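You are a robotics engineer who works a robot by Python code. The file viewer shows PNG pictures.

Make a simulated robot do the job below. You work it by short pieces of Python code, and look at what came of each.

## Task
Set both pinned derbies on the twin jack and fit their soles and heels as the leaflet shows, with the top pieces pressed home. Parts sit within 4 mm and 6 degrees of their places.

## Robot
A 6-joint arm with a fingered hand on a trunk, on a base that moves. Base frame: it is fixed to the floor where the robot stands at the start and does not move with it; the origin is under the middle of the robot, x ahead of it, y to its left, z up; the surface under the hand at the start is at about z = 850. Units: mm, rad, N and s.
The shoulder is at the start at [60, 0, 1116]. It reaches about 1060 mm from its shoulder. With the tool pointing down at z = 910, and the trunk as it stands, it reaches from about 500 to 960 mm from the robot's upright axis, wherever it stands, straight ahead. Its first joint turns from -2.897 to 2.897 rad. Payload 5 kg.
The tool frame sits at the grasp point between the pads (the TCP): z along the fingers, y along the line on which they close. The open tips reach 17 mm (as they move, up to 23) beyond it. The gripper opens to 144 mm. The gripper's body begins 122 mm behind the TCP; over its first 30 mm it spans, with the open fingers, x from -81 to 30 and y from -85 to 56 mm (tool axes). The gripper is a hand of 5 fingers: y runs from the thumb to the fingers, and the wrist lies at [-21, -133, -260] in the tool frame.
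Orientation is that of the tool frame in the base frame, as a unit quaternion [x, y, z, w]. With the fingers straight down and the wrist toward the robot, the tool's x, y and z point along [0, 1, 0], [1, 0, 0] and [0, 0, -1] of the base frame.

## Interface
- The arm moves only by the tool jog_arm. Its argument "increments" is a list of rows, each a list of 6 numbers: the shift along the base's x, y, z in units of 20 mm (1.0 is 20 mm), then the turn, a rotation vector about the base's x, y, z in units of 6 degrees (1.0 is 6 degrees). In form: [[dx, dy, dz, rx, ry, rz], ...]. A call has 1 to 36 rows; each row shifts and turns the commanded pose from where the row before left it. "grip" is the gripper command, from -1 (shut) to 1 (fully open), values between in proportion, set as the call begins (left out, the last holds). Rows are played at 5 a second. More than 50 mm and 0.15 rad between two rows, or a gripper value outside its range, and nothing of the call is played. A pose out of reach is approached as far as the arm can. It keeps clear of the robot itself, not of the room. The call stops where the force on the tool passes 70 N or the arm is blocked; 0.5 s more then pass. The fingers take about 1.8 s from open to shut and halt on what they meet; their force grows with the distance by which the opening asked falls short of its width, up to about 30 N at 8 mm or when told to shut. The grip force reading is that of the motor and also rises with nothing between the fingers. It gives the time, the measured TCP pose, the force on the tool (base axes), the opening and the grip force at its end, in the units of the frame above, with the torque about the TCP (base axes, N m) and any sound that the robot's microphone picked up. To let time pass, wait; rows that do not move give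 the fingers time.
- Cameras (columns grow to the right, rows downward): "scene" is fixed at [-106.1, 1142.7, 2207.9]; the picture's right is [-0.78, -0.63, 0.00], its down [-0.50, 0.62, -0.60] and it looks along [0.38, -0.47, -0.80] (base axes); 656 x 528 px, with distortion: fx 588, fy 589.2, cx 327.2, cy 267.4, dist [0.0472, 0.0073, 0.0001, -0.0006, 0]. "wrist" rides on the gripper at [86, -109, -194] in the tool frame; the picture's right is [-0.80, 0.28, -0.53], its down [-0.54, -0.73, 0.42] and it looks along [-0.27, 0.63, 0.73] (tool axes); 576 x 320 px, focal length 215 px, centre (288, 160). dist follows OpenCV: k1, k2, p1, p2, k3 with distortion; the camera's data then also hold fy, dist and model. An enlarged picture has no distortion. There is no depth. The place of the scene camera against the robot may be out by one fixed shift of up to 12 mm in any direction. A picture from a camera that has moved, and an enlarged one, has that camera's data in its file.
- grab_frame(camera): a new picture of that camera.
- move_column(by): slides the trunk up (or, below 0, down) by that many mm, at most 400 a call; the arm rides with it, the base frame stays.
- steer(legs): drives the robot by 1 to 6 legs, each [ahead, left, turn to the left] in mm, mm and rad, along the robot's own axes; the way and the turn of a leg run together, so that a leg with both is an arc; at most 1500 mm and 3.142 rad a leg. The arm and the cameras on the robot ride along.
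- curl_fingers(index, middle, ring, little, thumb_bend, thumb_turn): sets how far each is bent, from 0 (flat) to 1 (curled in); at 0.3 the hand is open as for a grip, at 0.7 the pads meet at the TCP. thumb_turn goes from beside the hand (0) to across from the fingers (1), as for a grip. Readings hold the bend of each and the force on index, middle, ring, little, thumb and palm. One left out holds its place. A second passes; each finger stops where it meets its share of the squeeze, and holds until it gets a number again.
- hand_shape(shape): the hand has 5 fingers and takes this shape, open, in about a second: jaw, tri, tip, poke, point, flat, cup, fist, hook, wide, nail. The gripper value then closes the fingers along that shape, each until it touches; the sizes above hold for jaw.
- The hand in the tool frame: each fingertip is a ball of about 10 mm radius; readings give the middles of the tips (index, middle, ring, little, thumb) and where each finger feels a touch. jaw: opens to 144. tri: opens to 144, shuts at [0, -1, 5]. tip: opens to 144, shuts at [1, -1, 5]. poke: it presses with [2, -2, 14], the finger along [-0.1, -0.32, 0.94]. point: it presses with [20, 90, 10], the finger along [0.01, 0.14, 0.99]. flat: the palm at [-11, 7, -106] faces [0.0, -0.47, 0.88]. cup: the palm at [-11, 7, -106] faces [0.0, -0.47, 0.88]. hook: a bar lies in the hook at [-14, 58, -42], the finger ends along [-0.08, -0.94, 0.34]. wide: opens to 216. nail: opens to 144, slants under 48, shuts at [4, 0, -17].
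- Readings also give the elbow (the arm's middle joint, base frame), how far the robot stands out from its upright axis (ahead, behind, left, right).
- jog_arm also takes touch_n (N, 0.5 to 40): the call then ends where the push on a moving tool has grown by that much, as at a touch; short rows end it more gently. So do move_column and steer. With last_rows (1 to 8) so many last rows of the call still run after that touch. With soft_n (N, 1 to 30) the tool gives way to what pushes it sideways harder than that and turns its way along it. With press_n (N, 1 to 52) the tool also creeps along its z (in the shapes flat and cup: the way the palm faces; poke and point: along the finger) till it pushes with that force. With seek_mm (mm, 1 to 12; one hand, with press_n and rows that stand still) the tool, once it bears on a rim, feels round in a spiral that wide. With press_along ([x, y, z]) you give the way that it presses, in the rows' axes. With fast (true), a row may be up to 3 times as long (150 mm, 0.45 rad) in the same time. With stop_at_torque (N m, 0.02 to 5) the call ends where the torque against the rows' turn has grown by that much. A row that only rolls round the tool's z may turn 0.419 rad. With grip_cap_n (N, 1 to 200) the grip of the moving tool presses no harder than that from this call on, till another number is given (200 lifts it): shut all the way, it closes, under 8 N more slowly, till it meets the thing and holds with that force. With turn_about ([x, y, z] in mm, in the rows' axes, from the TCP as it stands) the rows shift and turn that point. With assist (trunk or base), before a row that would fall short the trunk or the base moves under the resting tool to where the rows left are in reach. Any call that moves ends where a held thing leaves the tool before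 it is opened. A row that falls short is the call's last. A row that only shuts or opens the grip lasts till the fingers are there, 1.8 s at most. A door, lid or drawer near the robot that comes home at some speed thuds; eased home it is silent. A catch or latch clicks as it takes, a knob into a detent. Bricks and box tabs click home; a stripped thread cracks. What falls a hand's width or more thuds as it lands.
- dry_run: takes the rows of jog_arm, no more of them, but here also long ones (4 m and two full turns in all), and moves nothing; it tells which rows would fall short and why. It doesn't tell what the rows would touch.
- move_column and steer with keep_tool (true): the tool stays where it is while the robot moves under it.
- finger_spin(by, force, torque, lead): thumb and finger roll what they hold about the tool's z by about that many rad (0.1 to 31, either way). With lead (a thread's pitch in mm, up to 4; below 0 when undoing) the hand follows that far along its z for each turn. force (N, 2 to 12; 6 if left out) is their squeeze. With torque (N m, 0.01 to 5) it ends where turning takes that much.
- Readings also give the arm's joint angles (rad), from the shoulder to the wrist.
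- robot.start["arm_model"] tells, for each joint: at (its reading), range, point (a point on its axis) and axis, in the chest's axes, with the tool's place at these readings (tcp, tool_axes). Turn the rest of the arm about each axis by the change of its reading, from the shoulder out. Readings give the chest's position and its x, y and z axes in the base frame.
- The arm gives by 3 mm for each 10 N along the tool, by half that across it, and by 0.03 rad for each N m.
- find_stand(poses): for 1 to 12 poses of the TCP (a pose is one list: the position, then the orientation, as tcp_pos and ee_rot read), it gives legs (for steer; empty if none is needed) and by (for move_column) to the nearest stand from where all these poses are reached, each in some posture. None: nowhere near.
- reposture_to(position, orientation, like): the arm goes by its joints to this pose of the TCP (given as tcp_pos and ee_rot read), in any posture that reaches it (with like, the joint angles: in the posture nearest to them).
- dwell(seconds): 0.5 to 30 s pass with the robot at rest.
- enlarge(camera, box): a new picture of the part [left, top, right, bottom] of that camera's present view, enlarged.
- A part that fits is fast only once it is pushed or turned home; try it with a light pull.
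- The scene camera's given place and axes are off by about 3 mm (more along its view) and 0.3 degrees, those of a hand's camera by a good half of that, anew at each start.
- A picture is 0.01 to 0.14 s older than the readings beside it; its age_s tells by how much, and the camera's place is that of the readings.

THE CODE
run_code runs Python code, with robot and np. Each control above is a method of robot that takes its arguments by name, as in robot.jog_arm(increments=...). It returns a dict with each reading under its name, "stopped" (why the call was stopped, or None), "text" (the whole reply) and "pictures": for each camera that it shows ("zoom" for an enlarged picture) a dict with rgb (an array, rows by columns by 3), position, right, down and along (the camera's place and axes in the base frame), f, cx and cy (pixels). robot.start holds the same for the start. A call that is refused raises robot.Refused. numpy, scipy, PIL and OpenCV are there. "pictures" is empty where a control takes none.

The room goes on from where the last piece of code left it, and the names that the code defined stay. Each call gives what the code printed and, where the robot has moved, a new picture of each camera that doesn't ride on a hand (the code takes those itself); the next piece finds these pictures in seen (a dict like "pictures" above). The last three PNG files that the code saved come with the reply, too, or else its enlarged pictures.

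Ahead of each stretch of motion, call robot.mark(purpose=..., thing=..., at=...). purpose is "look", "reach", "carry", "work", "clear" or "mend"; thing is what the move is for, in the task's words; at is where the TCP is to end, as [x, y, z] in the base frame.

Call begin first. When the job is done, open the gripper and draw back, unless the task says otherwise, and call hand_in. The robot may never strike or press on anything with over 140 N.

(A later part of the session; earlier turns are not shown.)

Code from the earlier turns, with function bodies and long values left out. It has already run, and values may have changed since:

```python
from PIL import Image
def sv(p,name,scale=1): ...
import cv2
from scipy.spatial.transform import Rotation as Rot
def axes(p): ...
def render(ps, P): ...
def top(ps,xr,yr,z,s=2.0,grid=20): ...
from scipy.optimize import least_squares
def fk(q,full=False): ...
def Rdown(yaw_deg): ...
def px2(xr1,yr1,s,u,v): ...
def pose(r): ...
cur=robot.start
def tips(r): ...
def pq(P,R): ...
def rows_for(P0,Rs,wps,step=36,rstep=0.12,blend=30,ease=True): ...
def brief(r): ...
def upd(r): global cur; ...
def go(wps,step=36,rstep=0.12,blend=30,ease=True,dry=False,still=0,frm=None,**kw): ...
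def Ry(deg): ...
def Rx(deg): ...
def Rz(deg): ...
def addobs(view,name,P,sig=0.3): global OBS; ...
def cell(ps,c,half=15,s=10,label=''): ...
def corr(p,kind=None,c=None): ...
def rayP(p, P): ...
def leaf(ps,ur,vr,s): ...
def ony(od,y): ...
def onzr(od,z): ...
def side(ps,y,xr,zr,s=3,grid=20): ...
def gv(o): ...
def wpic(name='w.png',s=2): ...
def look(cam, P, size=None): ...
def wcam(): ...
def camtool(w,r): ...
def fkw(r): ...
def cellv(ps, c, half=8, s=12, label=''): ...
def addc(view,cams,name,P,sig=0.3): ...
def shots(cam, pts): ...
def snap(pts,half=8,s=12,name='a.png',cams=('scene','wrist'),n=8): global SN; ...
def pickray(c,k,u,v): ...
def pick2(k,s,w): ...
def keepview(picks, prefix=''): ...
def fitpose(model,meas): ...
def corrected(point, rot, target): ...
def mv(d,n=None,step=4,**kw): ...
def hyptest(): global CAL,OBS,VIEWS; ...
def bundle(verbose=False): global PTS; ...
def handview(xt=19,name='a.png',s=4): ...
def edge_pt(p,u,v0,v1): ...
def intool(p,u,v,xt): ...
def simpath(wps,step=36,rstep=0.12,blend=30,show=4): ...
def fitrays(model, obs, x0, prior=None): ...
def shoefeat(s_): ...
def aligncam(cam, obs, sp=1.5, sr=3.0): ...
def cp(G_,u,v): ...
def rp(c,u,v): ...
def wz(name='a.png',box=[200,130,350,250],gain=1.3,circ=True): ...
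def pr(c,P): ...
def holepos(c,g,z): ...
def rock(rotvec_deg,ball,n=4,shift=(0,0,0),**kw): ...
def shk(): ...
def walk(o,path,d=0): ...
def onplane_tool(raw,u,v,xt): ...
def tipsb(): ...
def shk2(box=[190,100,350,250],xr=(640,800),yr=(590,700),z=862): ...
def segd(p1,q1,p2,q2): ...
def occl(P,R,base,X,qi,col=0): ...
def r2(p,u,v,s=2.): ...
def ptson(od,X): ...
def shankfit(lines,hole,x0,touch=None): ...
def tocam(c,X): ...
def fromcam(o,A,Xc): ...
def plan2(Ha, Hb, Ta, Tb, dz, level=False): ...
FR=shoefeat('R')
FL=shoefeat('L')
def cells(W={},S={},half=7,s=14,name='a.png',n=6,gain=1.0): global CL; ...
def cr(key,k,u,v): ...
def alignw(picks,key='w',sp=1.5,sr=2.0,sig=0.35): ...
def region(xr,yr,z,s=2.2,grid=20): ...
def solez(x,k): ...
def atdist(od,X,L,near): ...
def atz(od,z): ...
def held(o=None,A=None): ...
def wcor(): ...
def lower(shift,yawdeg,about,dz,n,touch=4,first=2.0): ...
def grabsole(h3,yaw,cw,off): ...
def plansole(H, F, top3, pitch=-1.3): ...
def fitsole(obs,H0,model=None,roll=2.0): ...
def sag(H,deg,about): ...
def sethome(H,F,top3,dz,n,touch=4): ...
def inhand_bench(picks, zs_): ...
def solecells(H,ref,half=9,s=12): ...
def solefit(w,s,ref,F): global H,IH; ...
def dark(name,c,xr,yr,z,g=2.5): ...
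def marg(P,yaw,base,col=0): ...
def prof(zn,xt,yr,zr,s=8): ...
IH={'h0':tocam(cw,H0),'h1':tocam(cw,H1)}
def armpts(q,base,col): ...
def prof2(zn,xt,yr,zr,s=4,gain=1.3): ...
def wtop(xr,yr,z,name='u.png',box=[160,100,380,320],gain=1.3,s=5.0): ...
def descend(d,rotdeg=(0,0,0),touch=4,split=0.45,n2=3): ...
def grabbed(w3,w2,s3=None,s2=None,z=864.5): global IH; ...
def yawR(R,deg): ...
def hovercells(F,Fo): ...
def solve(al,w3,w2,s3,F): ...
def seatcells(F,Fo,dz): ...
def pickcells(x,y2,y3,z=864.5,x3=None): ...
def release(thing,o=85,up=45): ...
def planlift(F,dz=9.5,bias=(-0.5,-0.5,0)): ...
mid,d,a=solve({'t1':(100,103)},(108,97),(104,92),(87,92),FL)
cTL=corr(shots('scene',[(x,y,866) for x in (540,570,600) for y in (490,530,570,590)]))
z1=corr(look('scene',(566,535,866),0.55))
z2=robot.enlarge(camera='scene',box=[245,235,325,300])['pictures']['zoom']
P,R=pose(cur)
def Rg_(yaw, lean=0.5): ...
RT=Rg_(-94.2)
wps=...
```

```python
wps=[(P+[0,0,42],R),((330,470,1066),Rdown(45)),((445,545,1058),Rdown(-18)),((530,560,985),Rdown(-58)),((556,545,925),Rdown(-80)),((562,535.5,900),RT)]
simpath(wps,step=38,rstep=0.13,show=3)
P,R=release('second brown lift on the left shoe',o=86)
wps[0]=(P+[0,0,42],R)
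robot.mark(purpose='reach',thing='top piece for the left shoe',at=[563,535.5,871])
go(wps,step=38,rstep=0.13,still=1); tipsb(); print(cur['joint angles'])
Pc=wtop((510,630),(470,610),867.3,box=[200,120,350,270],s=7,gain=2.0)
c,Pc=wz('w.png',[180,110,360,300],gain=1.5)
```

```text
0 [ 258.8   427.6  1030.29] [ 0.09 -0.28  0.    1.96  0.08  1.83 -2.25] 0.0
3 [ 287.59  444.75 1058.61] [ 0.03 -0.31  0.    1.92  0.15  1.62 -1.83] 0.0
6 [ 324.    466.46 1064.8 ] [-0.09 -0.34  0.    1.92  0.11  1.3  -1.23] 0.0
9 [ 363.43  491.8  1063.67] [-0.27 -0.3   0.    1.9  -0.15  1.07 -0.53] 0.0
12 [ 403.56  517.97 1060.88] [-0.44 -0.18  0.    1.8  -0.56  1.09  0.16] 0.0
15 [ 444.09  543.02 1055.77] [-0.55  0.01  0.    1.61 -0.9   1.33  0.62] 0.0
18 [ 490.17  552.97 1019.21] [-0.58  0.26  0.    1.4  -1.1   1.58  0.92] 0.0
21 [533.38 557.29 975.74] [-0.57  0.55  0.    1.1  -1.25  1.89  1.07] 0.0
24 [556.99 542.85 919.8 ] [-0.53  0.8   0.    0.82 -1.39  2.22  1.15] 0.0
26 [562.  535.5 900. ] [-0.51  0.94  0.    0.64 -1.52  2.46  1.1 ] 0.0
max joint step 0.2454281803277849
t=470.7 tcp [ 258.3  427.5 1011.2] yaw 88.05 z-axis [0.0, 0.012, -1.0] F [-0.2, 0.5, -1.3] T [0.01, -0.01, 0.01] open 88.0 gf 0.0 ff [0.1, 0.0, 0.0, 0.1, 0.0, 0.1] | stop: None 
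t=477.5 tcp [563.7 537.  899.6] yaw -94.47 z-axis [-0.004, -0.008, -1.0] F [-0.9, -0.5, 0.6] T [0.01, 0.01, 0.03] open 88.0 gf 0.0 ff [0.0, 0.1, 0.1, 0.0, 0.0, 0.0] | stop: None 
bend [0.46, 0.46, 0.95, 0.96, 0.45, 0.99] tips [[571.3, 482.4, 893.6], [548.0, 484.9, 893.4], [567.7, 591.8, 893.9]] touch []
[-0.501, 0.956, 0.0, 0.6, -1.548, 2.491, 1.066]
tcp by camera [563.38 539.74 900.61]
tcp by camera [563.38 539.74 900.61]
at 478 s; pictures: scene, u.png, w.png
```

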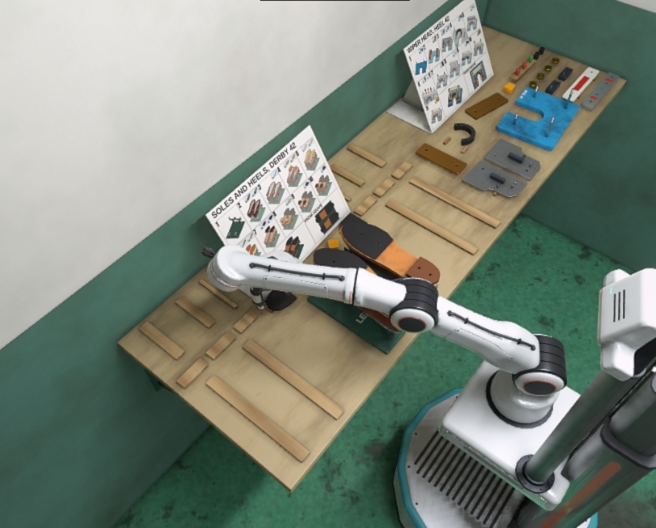

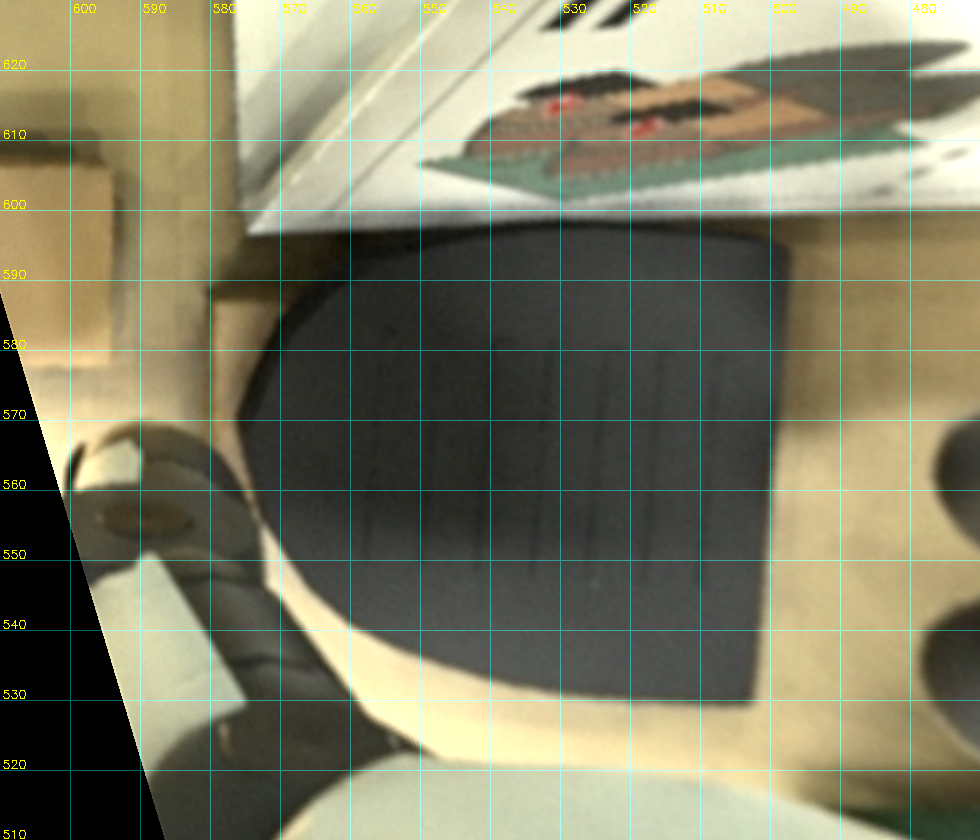

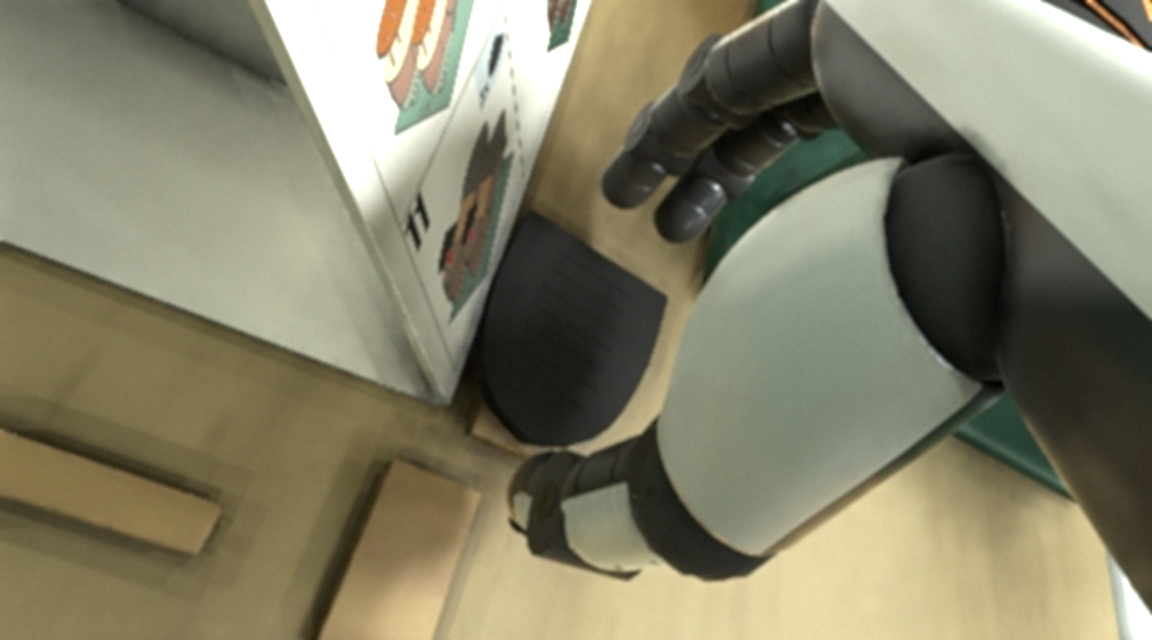

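```python
LF0=corr(look('scene',(756,580,1130),0.6))
descend((0.0,-4.8,-29.8),(0,0,0.2),touch=3); tipsb()
Pc=wtop((510,630),(470,610),866.3,box=[200,120,350,270],s=7,gain=2.0)
```

```text
t=479.1 tcp [562.5 532.  871.7] yaw -94.47 z-axis [-0.002, -0.008, -1.0] F [0.1, -0.8, 0.7] T [0.05, 0.0, 0.0] open 88.0 gf 0.1 ff [0.1, 0.1, 0.1, 0.1, 0.3, 0.1] | stop: None 
bend [0.46, 0.46, 0.95, 0.96, 0.45, 0.99] tips [[570.2, 477.4, 865.7], [546.8, 479.9, 865.4], [566.5, 586.8, 866.0]] touch []
tcp by camera [562.27 533.73 871.03]
at 479 s; pictures: scene, u.png
```

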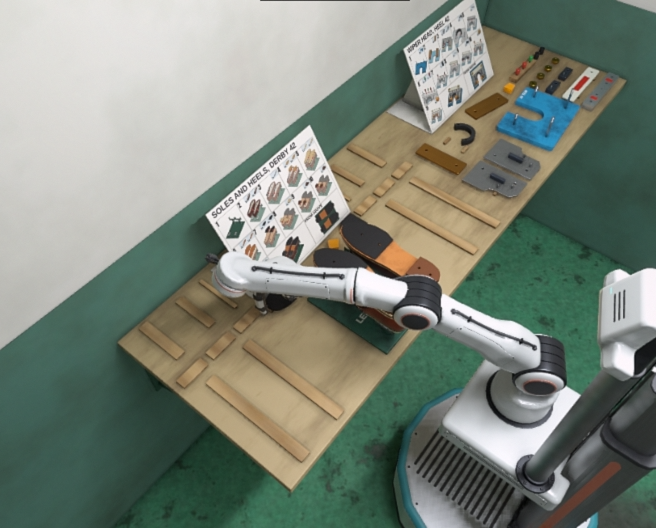

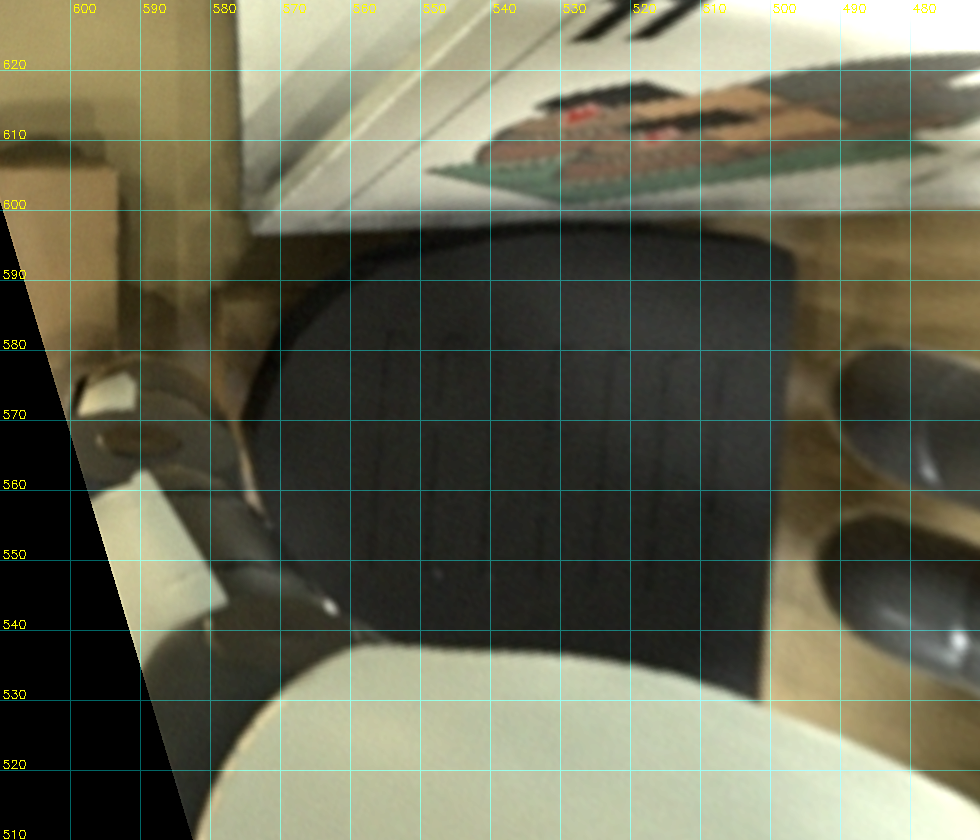

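```python
upd(robot.jog_arm(increments=[[0,1.2/20,-0.5/20,0,0,0]]+[[0]*6]*3,grip=gv(53),grip_cap_n=15)); tipsb()
Pc=wtop((510,630),(470,610),866.3,box=[200,120,350,270],s=7,gain=2.0)
c,Pc=wz('w.png',[230,150,330,250],gain=2.0)
LF1=corr(look('scene',(756,580,1130),0.6))
print('leaflet picture change',np.abs(LF0['rgb'].astype(float)-LF1['rgb']).mean())
```

```text
t=480.4 tcp [563.2 533.7 870.1] yaw -94.47 z-axis [-0.004, -0.008, -1.0] F [-0.3, 0.6, 0.0] T [-0.03, -0.02, 0.01] open 69.1 gf 14.7 ff [7.1, 8.1, 0.1, 0.0, 14.9, 0.0] | stop: None 
bend [0.51, 0.51, 0.98, 0.99, 0.51, 1.0] tips [[571.7, 487.7, 864.9], [547.5, 490.3, 864.3], [567.5, 580.4, 866.2]] touch [('i', [572.8, 496.3, 864.6], [12.5, 36.5, 5.8]), ('m', [548.4, 499.1, 863.7], [-12.0, 35.6, 6.7]), ('t', [568.4, 572.0, 865.6], [2.2, -38.6, 4.2])]
tcp by camera [564.38 535.54 870.01]
tcp by camera [564.38 535.54 870.01]
leaflet picture change 1.5282923358170963
at 480 s; pictures: scene, u.png, w.png
```

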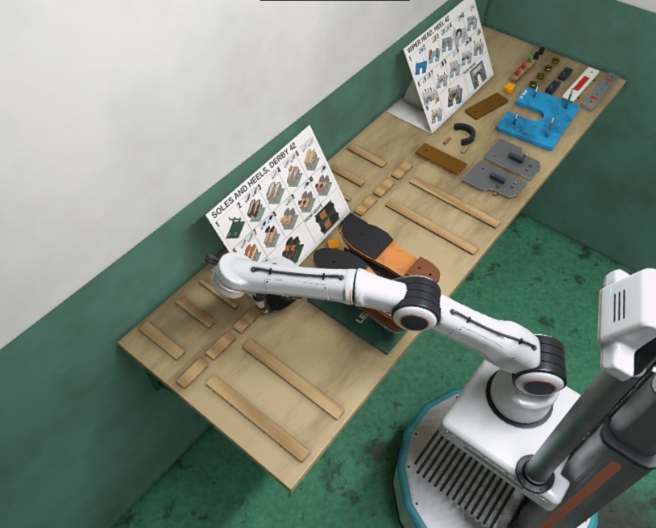

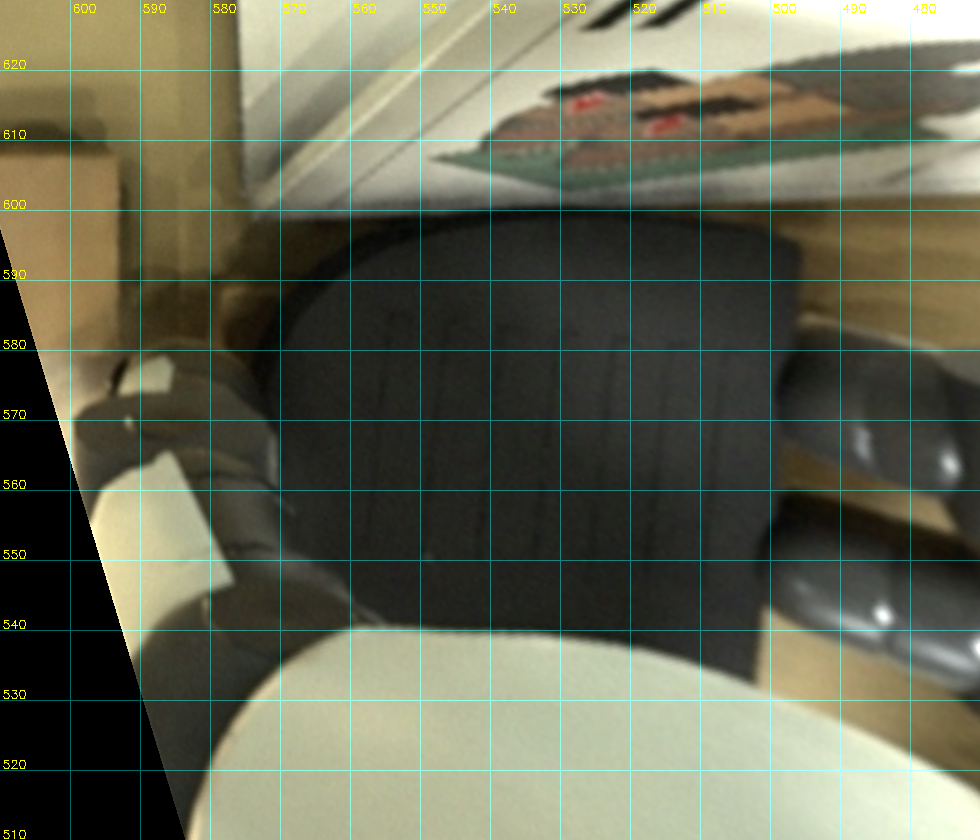

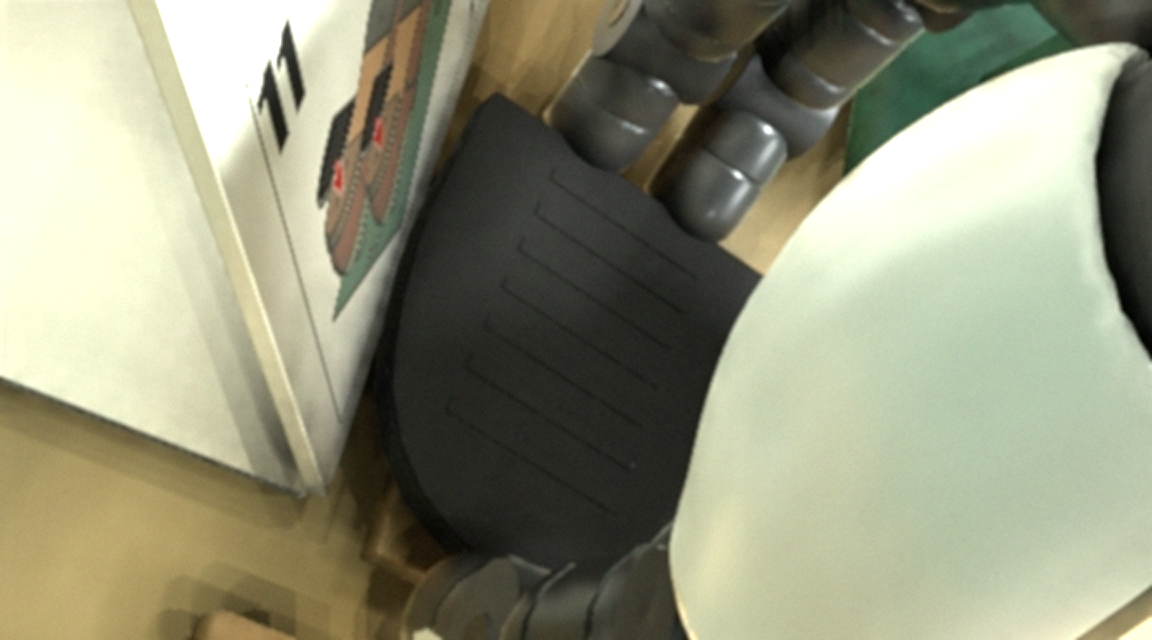

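```python
def pixray(c,u,v,scale=2):
    u=(u+0.5)/scale-0.5; v=(v+0.5)/scale-0.5
    d=np.array(c['along'])+np.array(c['right'])*(u-c['cx'])/c['f']+np.array(c['down'])*(v-c['cy'])/c['f']
    return np.array(c['position'],float),d/np.linalg.norm(d)
# piece frame: X = toward the apex from the flat end, Y = to its left, Z up, origin on the top face
def rib(k,side): return np.array([9.5+8.0*(k-1),16.85*side,0.2])
def fitpiece(obs,T0_,sp=(5,5,2),sr=(0.02,0.02,0.2)):
    o0,R0_=T0_
    def f(x):
        Rm=Rot.from_rotvec(x[3:]).as_matrix()@R0_; r=[]
        for M,(o,d),s in obs: r+=list(np.cross(o0+x[:3]+Rm@M-o,d)/s)
        return np.r_[r,x[:3]/sp,x[3:]/sr]
    s=least_squares(f,np.zeros(6)); x=s.x
    print('res',np.round([np.linalg.norm(a)*ob[2] for a,ob in zip(f(x)[:-6].reshape(-1,3),obs)],2))
    return o0+x[:3],Rot.from_rotvec(x[3:]).as_matrix()@R0_
pk={(1,-1):(553,177),(1,1):(697,277),(2,-1):(537,210),(2,1):(685,313),(3,-1):(520,247),(3,1):(672,349),(4,-1):(503,284),(4,1):(659,388),(5,-1):(485,323),(5,1):(644,428),(6,-1):(466,365),(6,1):(630,469),(7,-1):(447,408),(7,1):(615,514)}
obs=[(rib(*k),pixray(c,*uv),0.3) for k,uv in pk.items()]
oT,RTp=fitpiece(obs,(np.array([562.3,499.3,866.3]),Rot.from_euler('z',84,degrees=True).as_matrix()),sp=(5,5,1.0),sr=(0.005,0.005,0.2))
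print(oT,Rot.from_matrix(RTp).as_euler('xyz',degrees=True))
print('corner seen',RTp.T@(atz(pixray(c,497,92),oT[2])-oT),'flat edge',RTp.T@(atz(pixray(c,745,262),oT[2])-oT),RTp.T@(atz(pixray(c,530,112),oT[2])-oT))
HM={'h2':np.array([17.9,0,0]),'h3':np.array([51.0,0,0])}
def setIH(cam,o,Rm):
    global IH,IHP
    IH={k:tocam(cam,o+Rm@v) for k,v in HM.items()}; IHP=(tocam(cam,o),axes(cam)@Rm)
setIH(c,oT,RTp)
H2,H3=oT+RTp@HM['h2'],oT+RTp@HM['h3']
P,R=pose(cur)
Pt,Rt=plan2(H2,H3,FL['t2'],FL['t3'],12.5); print(Pt,np.degrees(np.arctan2(Rt[1,1],Rt[0,1])))
wps=[(P+[-4,0,30],R),((548,548,935),yawR(R,14)),((520,560,995),yawR(R,40)),((430,540,1056),yawR(R,72)),((300,450,1060),Rt),(Pt+[3,2,24],Rt),(Pt,Rt)]
simpath(wps,step=34,rstep=0.12,show=2)
go(wps,step=34,rstep=0.12,dry=True)
```

```text
res [0.09 0.08 0.21 0.07 0.05 0.07 0.07 0.08 0.08 0.13 0.11 0.07 0.13 0.14]
[562.02 498.88 866.91] [-0.02  0.04 83.35]
corner seen [  0.97 -33.05  -0.01] flat edge [-0.03 25.47  0.01] [  0.35 -25.87  -0.01]
[ 260.53  425.04 1028.14] 1.663188757893459
0 [561.06 533.76 885.94] [-0.5   0.93  0.    0.69 -1.47  2.4   1.17] 0.0
2 [550.96 543.9  925.41] [-0.54  0.8   0.    0.82 -1.41  2.26  1.14] 0.0
4 [538.07 552.25 956.27] [-0.57  0.64  0.    1.   -1.32  2.05  1.12] 0.0
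6 [523.38 557.86 986.21] [-0.59  0.5   0.    1.15 -1.25  1.86  1.05] 0.0
8 [ 493.86  554.19 1012.72] [-0.6   0.31  0.    1.35 -1.16  1.67  0.97] 0.0
10 [ 457.18  546.04 1037.58] [-0.6   0.12  0.    1.53 -1.07  1.5   0.85] 0.0
12 [ 415.69  529.45 1055.57] [-0.58 -0.06  0.    1.69 -0.95  1.36  0.69] 0.0
14 [ 363.29  493.82 1058.05] [-0.53 -0.28  0.    1.9  -0.82  1.24  0.5 ] 0.0
16 [ 310.25  457.29 1058.95] [-0.43 -0.49  0.    2.05 -0.64  1.17  0.21] 0.0
18 [ 263.59  427.03 1042.86] [-0.38 -0.67  0.    2.2  -0.58  1.18  0.1 ] 0.0
19 [ 260.53  425.04 1028.14] [-0.38 -0.68  0.    2.24 -0.57  1.14  0.12] 0.0
max joint step 0.1561469828347859
20 would fall short: row 18, 19, 20 (row 18: the arm would meet the robot's body; short by 16.0 mm and 0.017 rad; the last pose is in reach with the trunk moved by -250.0 mm; with assist the robot looks for a place from which the rows are in reach)
fingertips at the last pose, as now bent (base frame): [[305.0, 438.0, 1023.0], [305.0, 414.0, 1022.0], [251.0, 389.0, 1113.0], [251.0, 373.0, 1122.0], [213.0, 423.0, 1024.0]]
at 480 s; pictures: scene
```

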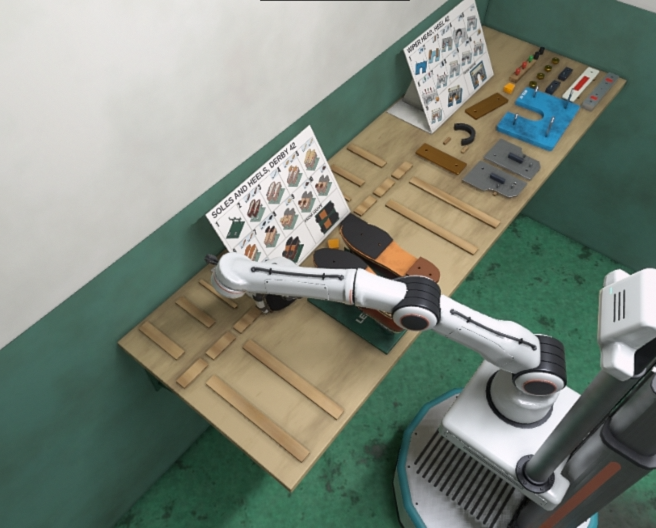

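```python
def qv(Rm): return [float(x) for x in Rot.from_matrix(Rm).as_quat()]
poses=[[260,425,1016]+qv(Rt),[258,307,1016]+qv(Rdown(0)),[570,198,870]+qv(Rdown(-90)),[250,307,1050]+qv(Rdown(0)),[250,425,1050]+qv(Rdown(0))]
r=robot.find_stand(poses=poses); print(r['text'])
for bx in (-137,-180,-200,-220,-240):
    print(bx,[np.round(marg(p_,y_,(bx,322,0),-172)[0][[0,1,3,5]],2).tolist() for p_,y_ in (((260,425,1016),0),((258,307,1016),0),((570,198,870),-90),((570,198,930),-90))])
# body limit as seen from here: nearest x in reach for each heel
for y_ in (425,307):
    for x_ in (270,285,300,315,330):
        rows=rows_for(P,R,[((520,560,995),yawR(R,40)),((430,y_,1056),Rdown(0)),((x_,y_,1016),Rdown(0))],step=45,rstep=0.14)
        t=robot.dry_run(increments=rows[:36])['text']; print(y_,x_,t[:110].replace('\n',' '))
```

```text
legs: [[150.0, -150.0, 0.0]]
by: 0.0
-137 [[-0.39, -0.68, 2.27, 1.13], [0.17, -0.73, 2.29, 1.1], [-0.02, 0.57, 1.32, 1.58], [-0.02, 0.54, 1.22, 1.72]]
-180 [[-0.33, -0.55, 2.19, 1.05], [0.14, -0.6, 2.22, 1.03], [-0.02, 0.71, 1.1, 1.67], [-0.02, 0.69, 0.98, 1.81]]
-200 [[-0.31, -0.5, 2.16, 1.02], [0.13, -0.53, 2.18, 1.0], [-0.02, 0.78, 0.97, 1.72], [-0.02, 0.78, 0.84, 1.88]]
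-220 [[-0.29, -0.44, 2.12, 0.99], [0.12, -0.47, 2.14, 0.97], [-0.02, 0.87, 0.83, 1.79], [-0.02, 0.89, 0.65, 1.96]]
-240 [[-0.27, -0.38, 2.07, 0.97], [0.11, -0.41, 2.1, 0.95], [-0.02, 0.98, 0.63, 1.88], [-0.02, 1.13, 0.21, 2.2]]
425 270 would fall short: row 16, 17 (row 16: the arm would meet the robot's body; short by 18.0 mm and 0.0 rad; the l
425 285 would fall short: row 16, 17 (row 16: the arm would meet the robot's body; short by 4.0 mm and 0.0 rad; the la
425 300 would fall short: row 16 (row 16: the arm would meet the robot's body; short by 11.0 mm and 0.0 rad; the last 
425 315 every row is in reach fingertips at the last pose, as now bent (base frame): [[360.0, 437.0, 1011.0], [359.0, 
425 330 every row is in reach fingertips at the last pose, as now bent (base frame): [[375.0, 437.0, 1011.0], [374.0, 
307 270 would fall short: row 16, 17 (row 16: the arm would meet the robot's body; short by 30.0 mm and 0.0 rad; the l
307 285 would fall short: row 16, 17 (row 16: the arm would meet the robot's body; short by 15.0 mm and 0.0 rad; the l
307 300 would fall short: row 16 (row 16: the arm would meet the robot's body; short by 21.0 mm and 0.0 rad; the last 
307 315 would fall short: row 16 (row 16: the arm would meet the robot's body; short by 6.0 mm and 0.0 rad; the last p
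307 330 every row is in reach fingertips at the last pose, as now bent (base frame): [[375.0, 319.0, 1011.0], [374.0,
at 480 s; pictures: scene
```

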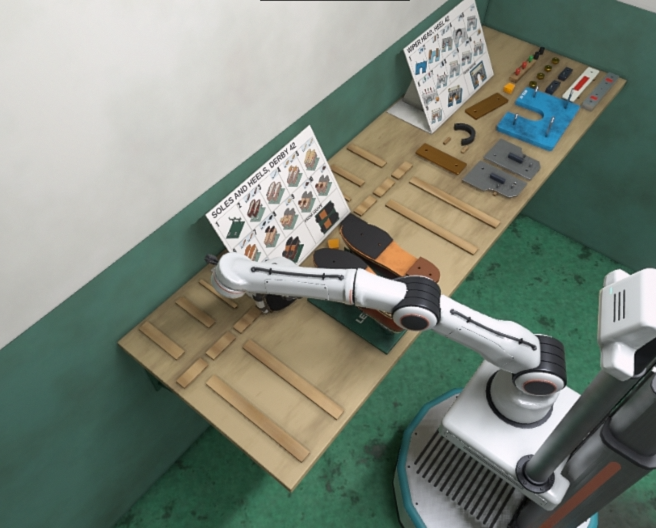

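```python
robot.mark(purpose='carry',thing='top piece for the left shoe',at=[float(x) for x in (Pt-[0,0,9]).round(1)])
wps=[(P+[-4,0,30],R),((548,548,935),yawR(R,14)),((520,555,995),yawR(R,42)),((440,510,1052),yawR(R,76)),((Pt[0]+88,Pt[1],1052),Rt)]
go(wps,step=34,rstep=0.12)
b=cur['robot x, y, heading']
upd(robot.steer(legs=[[-88,0.4,0]])); print(cur['robot x, y, heading'])
go([(Pt,Rt)],step=12,still=2); tipsb()
c,Pc=wz('w.png',[230,150,330,250],gain=2.0)
h=held(); print(h)
zs=corr(look('scene',(h['h2']+h['h3'])/2,0.6)); Image.fromarray(np.clip(cv2.resize(zs['rgb'],None,fx=2,fy=2,interpolation=cv2.INTER_CUBIC)*1.6,0,255).astype(np.uint8)).save('s.png')
cells(W={'t1':FL['t1'],'t0':FL['t0'],'o3':FR['t3'],'o2':FR['t2'],'o1':FR['t1'],'o0':FR['t0']},S={'t1':FL['t1'],'t0':FL['t0'],'o3':FR['t3'],'o2':FR['t2'],'o1':FR['t1'],'o0':FR['t0']},gain=0.8)
```

```text
t=485.0 tcp [ 347.4  424.5 1053. ] yaw 1.78 z-axis [0.009, -0.003, -1.0] F [0.2, 0.2, 0.6] T [0.0, -0.01, 0.02] open 67.4 gf 15.2 ff [6.9, 6.5, 0.0, 0.0, 13.2, 0.0] | stop: None 
t=486.2 tcp [ 261.8  424.6 1053.3] yaw 1.95 z-axis [0.009, -0.003, -1.0] F [0.0, 0.1, 0.0] T [0.01, 0.04, 0.02] open 67.4 gf 15.0 ff [6.9, 6.6, 0.0, 0.0, 13.2, 0.0] | stop: None 
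[-225.7, 323.1, 0.008]
t=487.5 tcp [ 257.9  425.1 1026.5] yaw 1.95 z-axis [0.009, -0.003, -1.0] F [0.2, -0.7, -0.5] T [-0.01, 0.02, 0.01] open 67.4 gf 15.0 ff [6.8, 6.6, 0.1, 0.0, 13.2, 0.0] | stop: None 
bend [0.51, 0.52, 1.0, 1.0, 0.52, 1.0] tips [[302.0, 438.5, 1020.5], [300.0, 413.0, 1020.2], [211.0, 424.2, 1022.6]] touch [('i', [294.8, 439.4, 1020.9], [13.1, 37.3, 5.9]), ('m', [294.3, 414.1, 1020.6], [-12.2, 36.0, 6.2]), ('t', [218.7, 426.1, 1020.9], [2.3, -39.2, 5.3])]
tcp by camera [ 259.41  425.01 1027.28]
{'h2': array([ 277.9 ,  425.93, 1024.35]), 'h3': array([ 244.8 ,  426.14, 1024.34])}
at 488 s; pictures: scene, w.png, s.png, a.png
```

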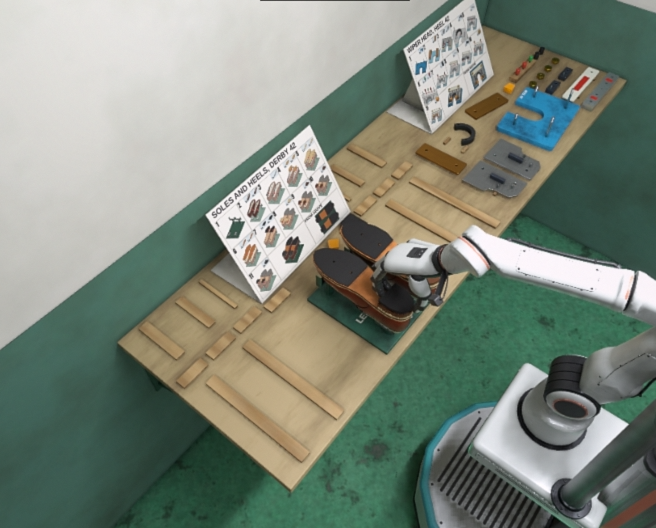

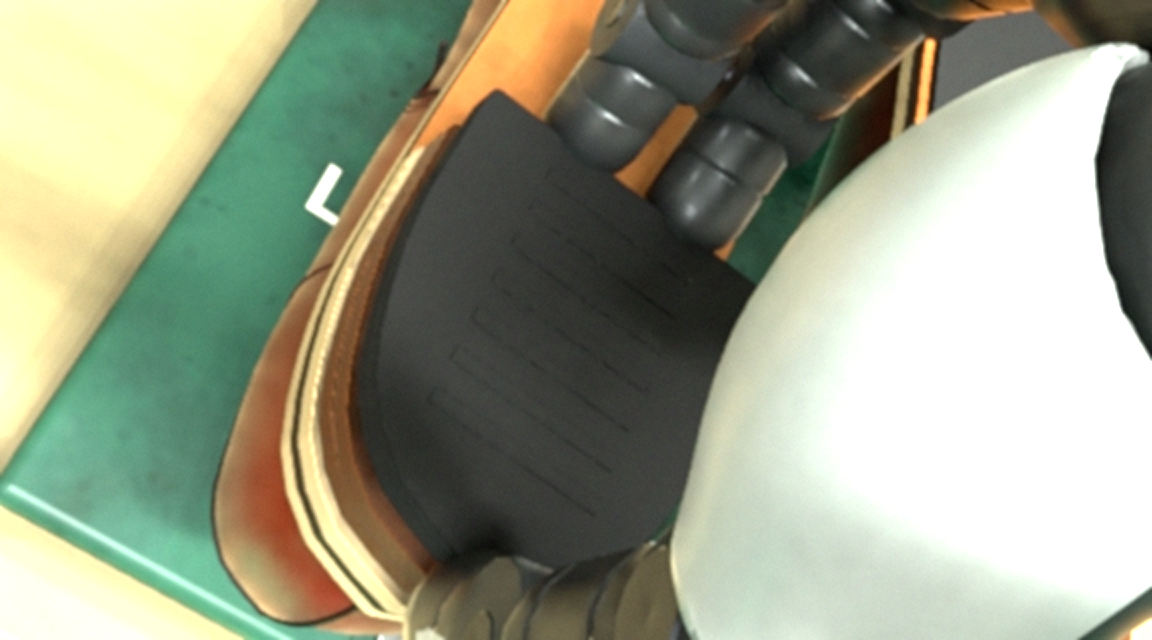

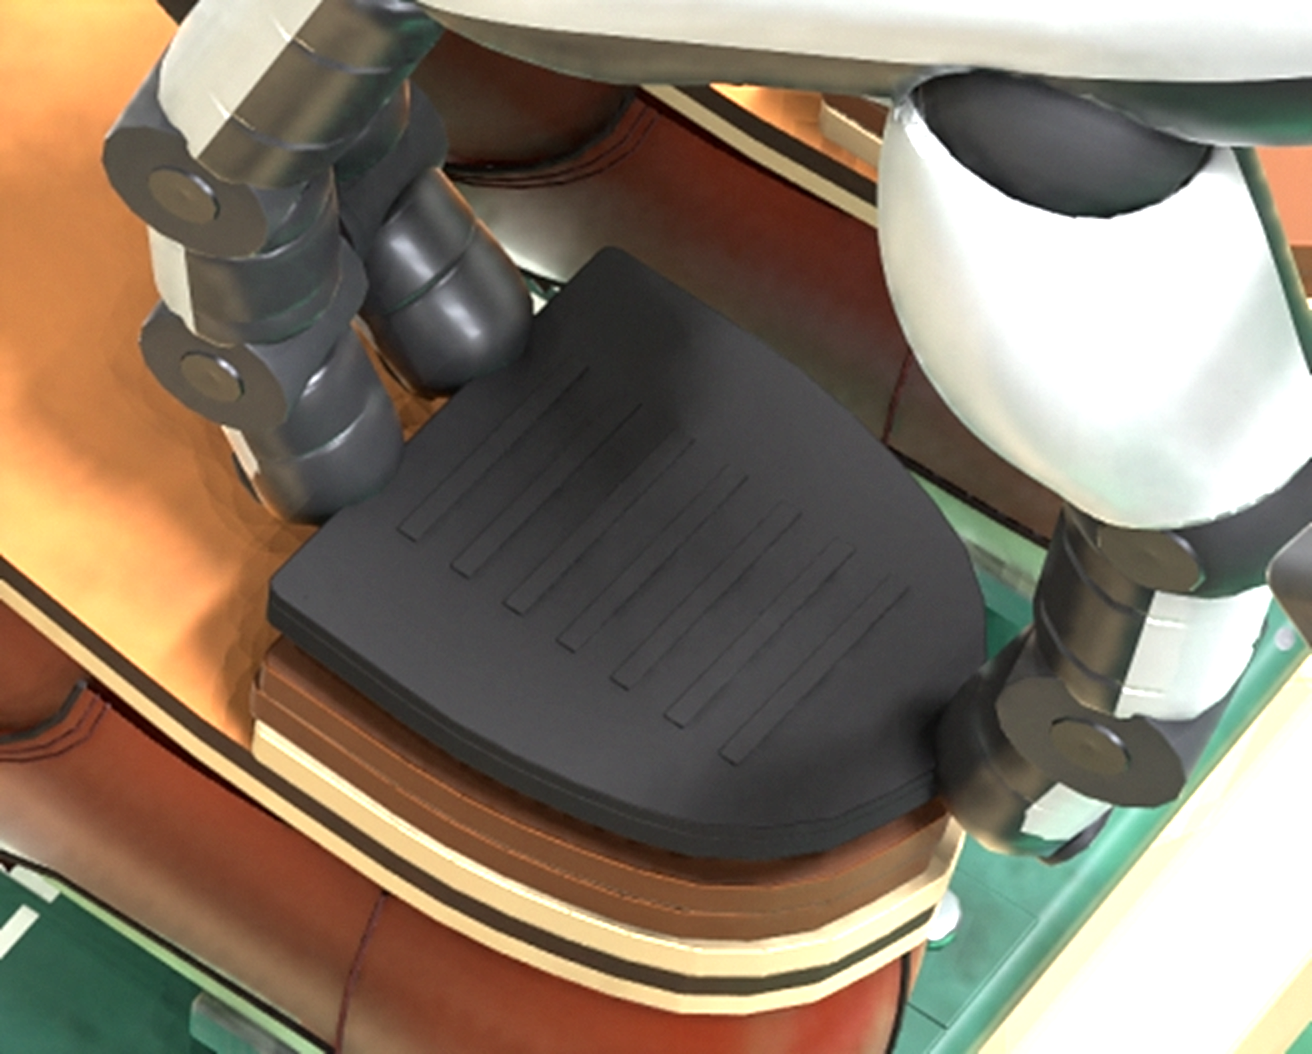

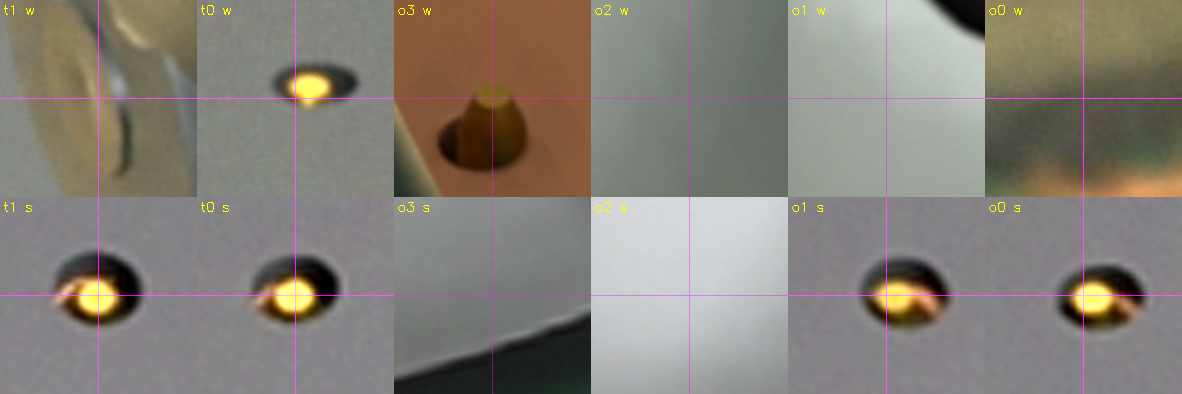

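```python
mw,ow,Aw=alignw({'t0':(112,87),'o3':(98,96)})
pkw={(1,-1):(546,173),(1,1):(692,282),(2,-1):(530,207),(2,1):(679,318),(3,-1):(511,243),(3,1):(662,354),(4,-1):(492,280),(4,1):(647,391),(5,-1):(472,318),(5,1):(630,430),(6,-1):(451,359),(6,1):(613,472),(7,-1):(428,402),(7,1):(596,515)}
pks={(1,-1):(416,540),(2,-1):(468,577),(3,-1):(521,613),(4,-1):(574,651),(5,-1):(628,689),(6,-1):(683,726),(7,-1):(738,764),(1,1):(589,367),(2,1):(641,403),(3,1):(694,439),(4,1):(747,476),(5,1):(801,513),(6,1):(855,550),(7,1):(909,588)}
def inhandT(o,A): return fromcam(o,A,IHP[0]),A.T@IHP[1]
T_=inhandT(ow,Aw); print('prior',T_[0],Rot.from_matrix(T_[1]).as_euler('xyz',degrees=True))
ow_=[(rib(*k),mw(pixray(c,*uv)),0.5) for k,uv in pkw.items()]; os_=[(rib(*k),pixray(zs,*uv),0.25) for k,uv in pks.items()]
for nm,ob in (('w',ow_),('s',os_),('both',ow_+os_)):
    o_,R_=fitpiece(ob,T_,sp=(5,5,1.0),sr=(0.02,0.02,0.2))
    print(nm,o_,Rot.from_matrix(R_).as_euler('xyz',degrees=True),'h2',o_+R_@HM['h2'],'h3',o_+R_@HM['h3'])
print(FL['t2'],FL['t3'])
def pview(cam,o,Rm,z=0,s=9,gain=2.2,ribs=True,pts=()):
    us=np.arange(-12,88,1/s); vs=np.arange(-46,46,1/s); V,U=np.meshgrid(vs,us,indexing='ij')
    G=np.stack([U,V,np.full(U.shape,float(z))],-1)@Rm.T+o
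    im=np.clip(render([cam] if isinstance(cam,dict) else cam,G)*gain,0,255).astype(np.uint8).copy()
    for u in range(-10,88,10): cv2.line(im,(int((u+12)*s),0),(int((u+12)*s),12),(0,255,255),1); cv2.putText(im,str(u),(int((u+12)*s)+2,22),0,0.4,(255,255,0),1)
    for v in range(-40,46,10): cv2.line(im,(0,int((v+46)*s)),(12,int((v+46)*s)),(0,255,255),1); cv2.putText(im,str(v),(14,int((v+46)*s)+4),0,0.4,(255,255,0),1)
    if ribs:
        for k in range(1,8):
            for sd in (-1,1): q=rib(k,sd); cv2.circle(im,(int((q[0]+12)*s),int((q[1]+46)*s)),3,(255,0,255),1)
    for q in pts: cv2.circle(im,(int((q[0]+12)*s),int((q[1]+46)*s)),4,(0,255,0),1)
    return im
Image.fromarray(pview(zs,o_,R_,pts=[(0,33),(0,-33),(75.7,0)])).save('t.png')
```

```text
align [-0.33  0.57  0.15 -0.46  1.33  1.61] res [0.27 0.25]
prior [ 295.35  426.55 1024.34] [  0.15  -0.06 179.74]
res [0.47 0.19 0.28 0.44 0.12 0.16 0.02 0.07 0.05 0.1  0.12 0.12 0.29 0.03]
w [ 293.89  427.33 1025.05] [  0.38   0.4  177.3 ] h2 [ 276.01  428.18 1024.93] h3 [ 242.95  429.74 1024.7 ]
res [0.08 0.07 0.12 0.12 0.08 0.08 0.16 0.06 0.04 0.07 0.06 0.02 0.05 0.14]
s [ 293.71  427.63 1024.35] [ -0.38   0.03 177.13] h2 [ 275.83  428.53 1024.34] h3 [ 242.78  430.19 1024.33]
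res [0.45 0.84 0.53 1.01 0.35 0.61 0.37 0.68 0.4  0.54 0.44 0.49 0.42 0.59 0.17 0.17 0.09 0.15 0.15 0.03 0.12 0.23 0.18 0.12 0.16 0.17 0.17 0.27]
both [ 293.79  427.55 1024.51] [ -0.19   0.28 177.21] h2 [ 275.91  428.43 1024.42] h3 [ 242.85  430.04 1024.26]
[ 277.34  427.75 1012.41] [ 244.31  428.05 1012.44]
at 488 s; pictures: t.png
```

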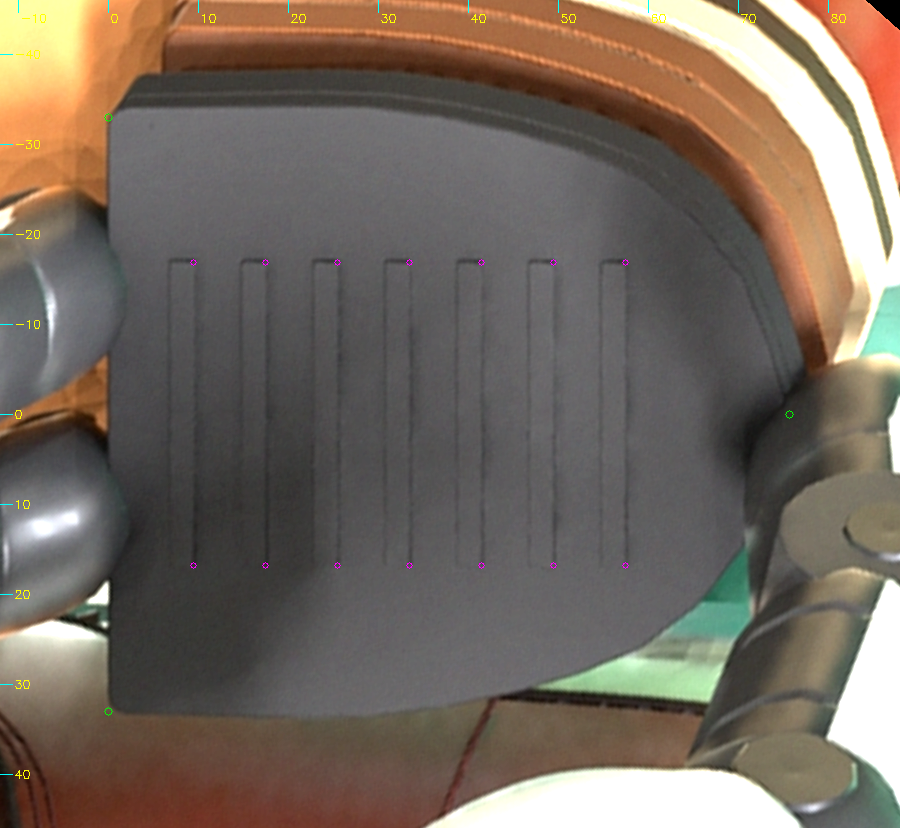

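```python
HM={'h2':np.array([17.9,-0.3,0]),'h3':np.array([51.0,-0.3,0])}
o_,R_=fitpiece(os_+[(m,r_,1.0) for m,r_,s_ in ow_],T_,sp=(5,5,1.0),sr=(0.01,0.01,0.2))
camA=dict(c); camA['position']=ow; camA['right'],camA['down'],camA['along']=Aw
setIH(camA,o_,R_)
def need(o_,R_,F):
    X2,X3=o_+R_@HM['h2'],o_+R_@HM['h3']
    a=np.degrees(np.arctan2(*(F['t2']-F['t3'])[[1,0]])-np.arctan2(*(X2-X3)[[1,0]]))
    mid=(X2+X3)/2; d=(F['t2']+F['t3'])/2-mid; print('h2',X2,'h3',X3,'need',d,'yaw',a,'euler',Rot.from_matrix(R_).as_euler('xyz',degrees=True)); return mid,d,a
mid,d,a=need(o_,R_,FL)
lower((d[0],d[1]),a,mid,9.0,4,touch=3,first=2.0); tipsb()
def topshots():
    global c,zs,Pc
    c,Pc=wz('w.png',[230,150,330,250],gain=2.0)
    h=held(); print(h)
    zs=corr(look('scene',(h['h2']+h['h3'])/2,0.6)); Image.fromarray(np.clip(cv2.resize(zs['rgb'],None,fx=2,fy=2,interpolation=cv2.INTER_CUBIC)*1.6,0,255).astype(np.uint8)).save('s.png')
topshots()
```

```text
res [0.09 0.08 0.11 0.11 0.08 0.08 0.17 0.09 0.07 0.04 0.08 0.08 0.09 0.2  0.53 0.98 0.62 1.13 0.43 0.71 0.45 0.78 0.48 0.63 0.52 0.57 0.51 0.67]
h2 [ 275.88  428.77 1024.32] h3 [ 242.82  430.43 1024.3 ] need [  1.47  -1.71 -11.88] yaw 2.35799279845116 euler [ -0.19   0.04 177.12]
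t=489.1 tcp [ 261.5  423.1 1020.3] yaw 3.65 z-axis [0.007, -0.007, -1.0] F [-2.2, 0.7, 0.1] T [-0.08, 0.01, 0.01] open 67.4 gf 15.3 ff [6.2, 6.1, 0.0, 0.1, 14.2, 0.1] | stop: stopped in row 5: the force on the tool changed by as much as was asked; the commanded pose now lies on the row's line, as far along as the tool got 
bend [0.51, 0.52, 1.0, 1.0, 0.52, 1.0] tips [[305.4, 437.3, 1015.9], [303.9, 412.2, 1014.0], [214.1, 419.2, 1016.6]] touch [('i', [297.2, 437.4, 1015.3], [12.0, 36.5, 5.2]), ('m', [297.4, 412.7, 1014.4], [-12.6, 35.1, 6.2]), ('t', [223.1, 421.3, 1015.5], [0.7, -38.5, 4.5])]
tcp by camera [ 260.78  422.35 1021.88]
{'h2': array([ 278.02,  427.63, 1018.48]), 'h3': array([ 244.93,  428.21, 1018.45])}
at 489 s; pictures: scene, w.png, s.png
```

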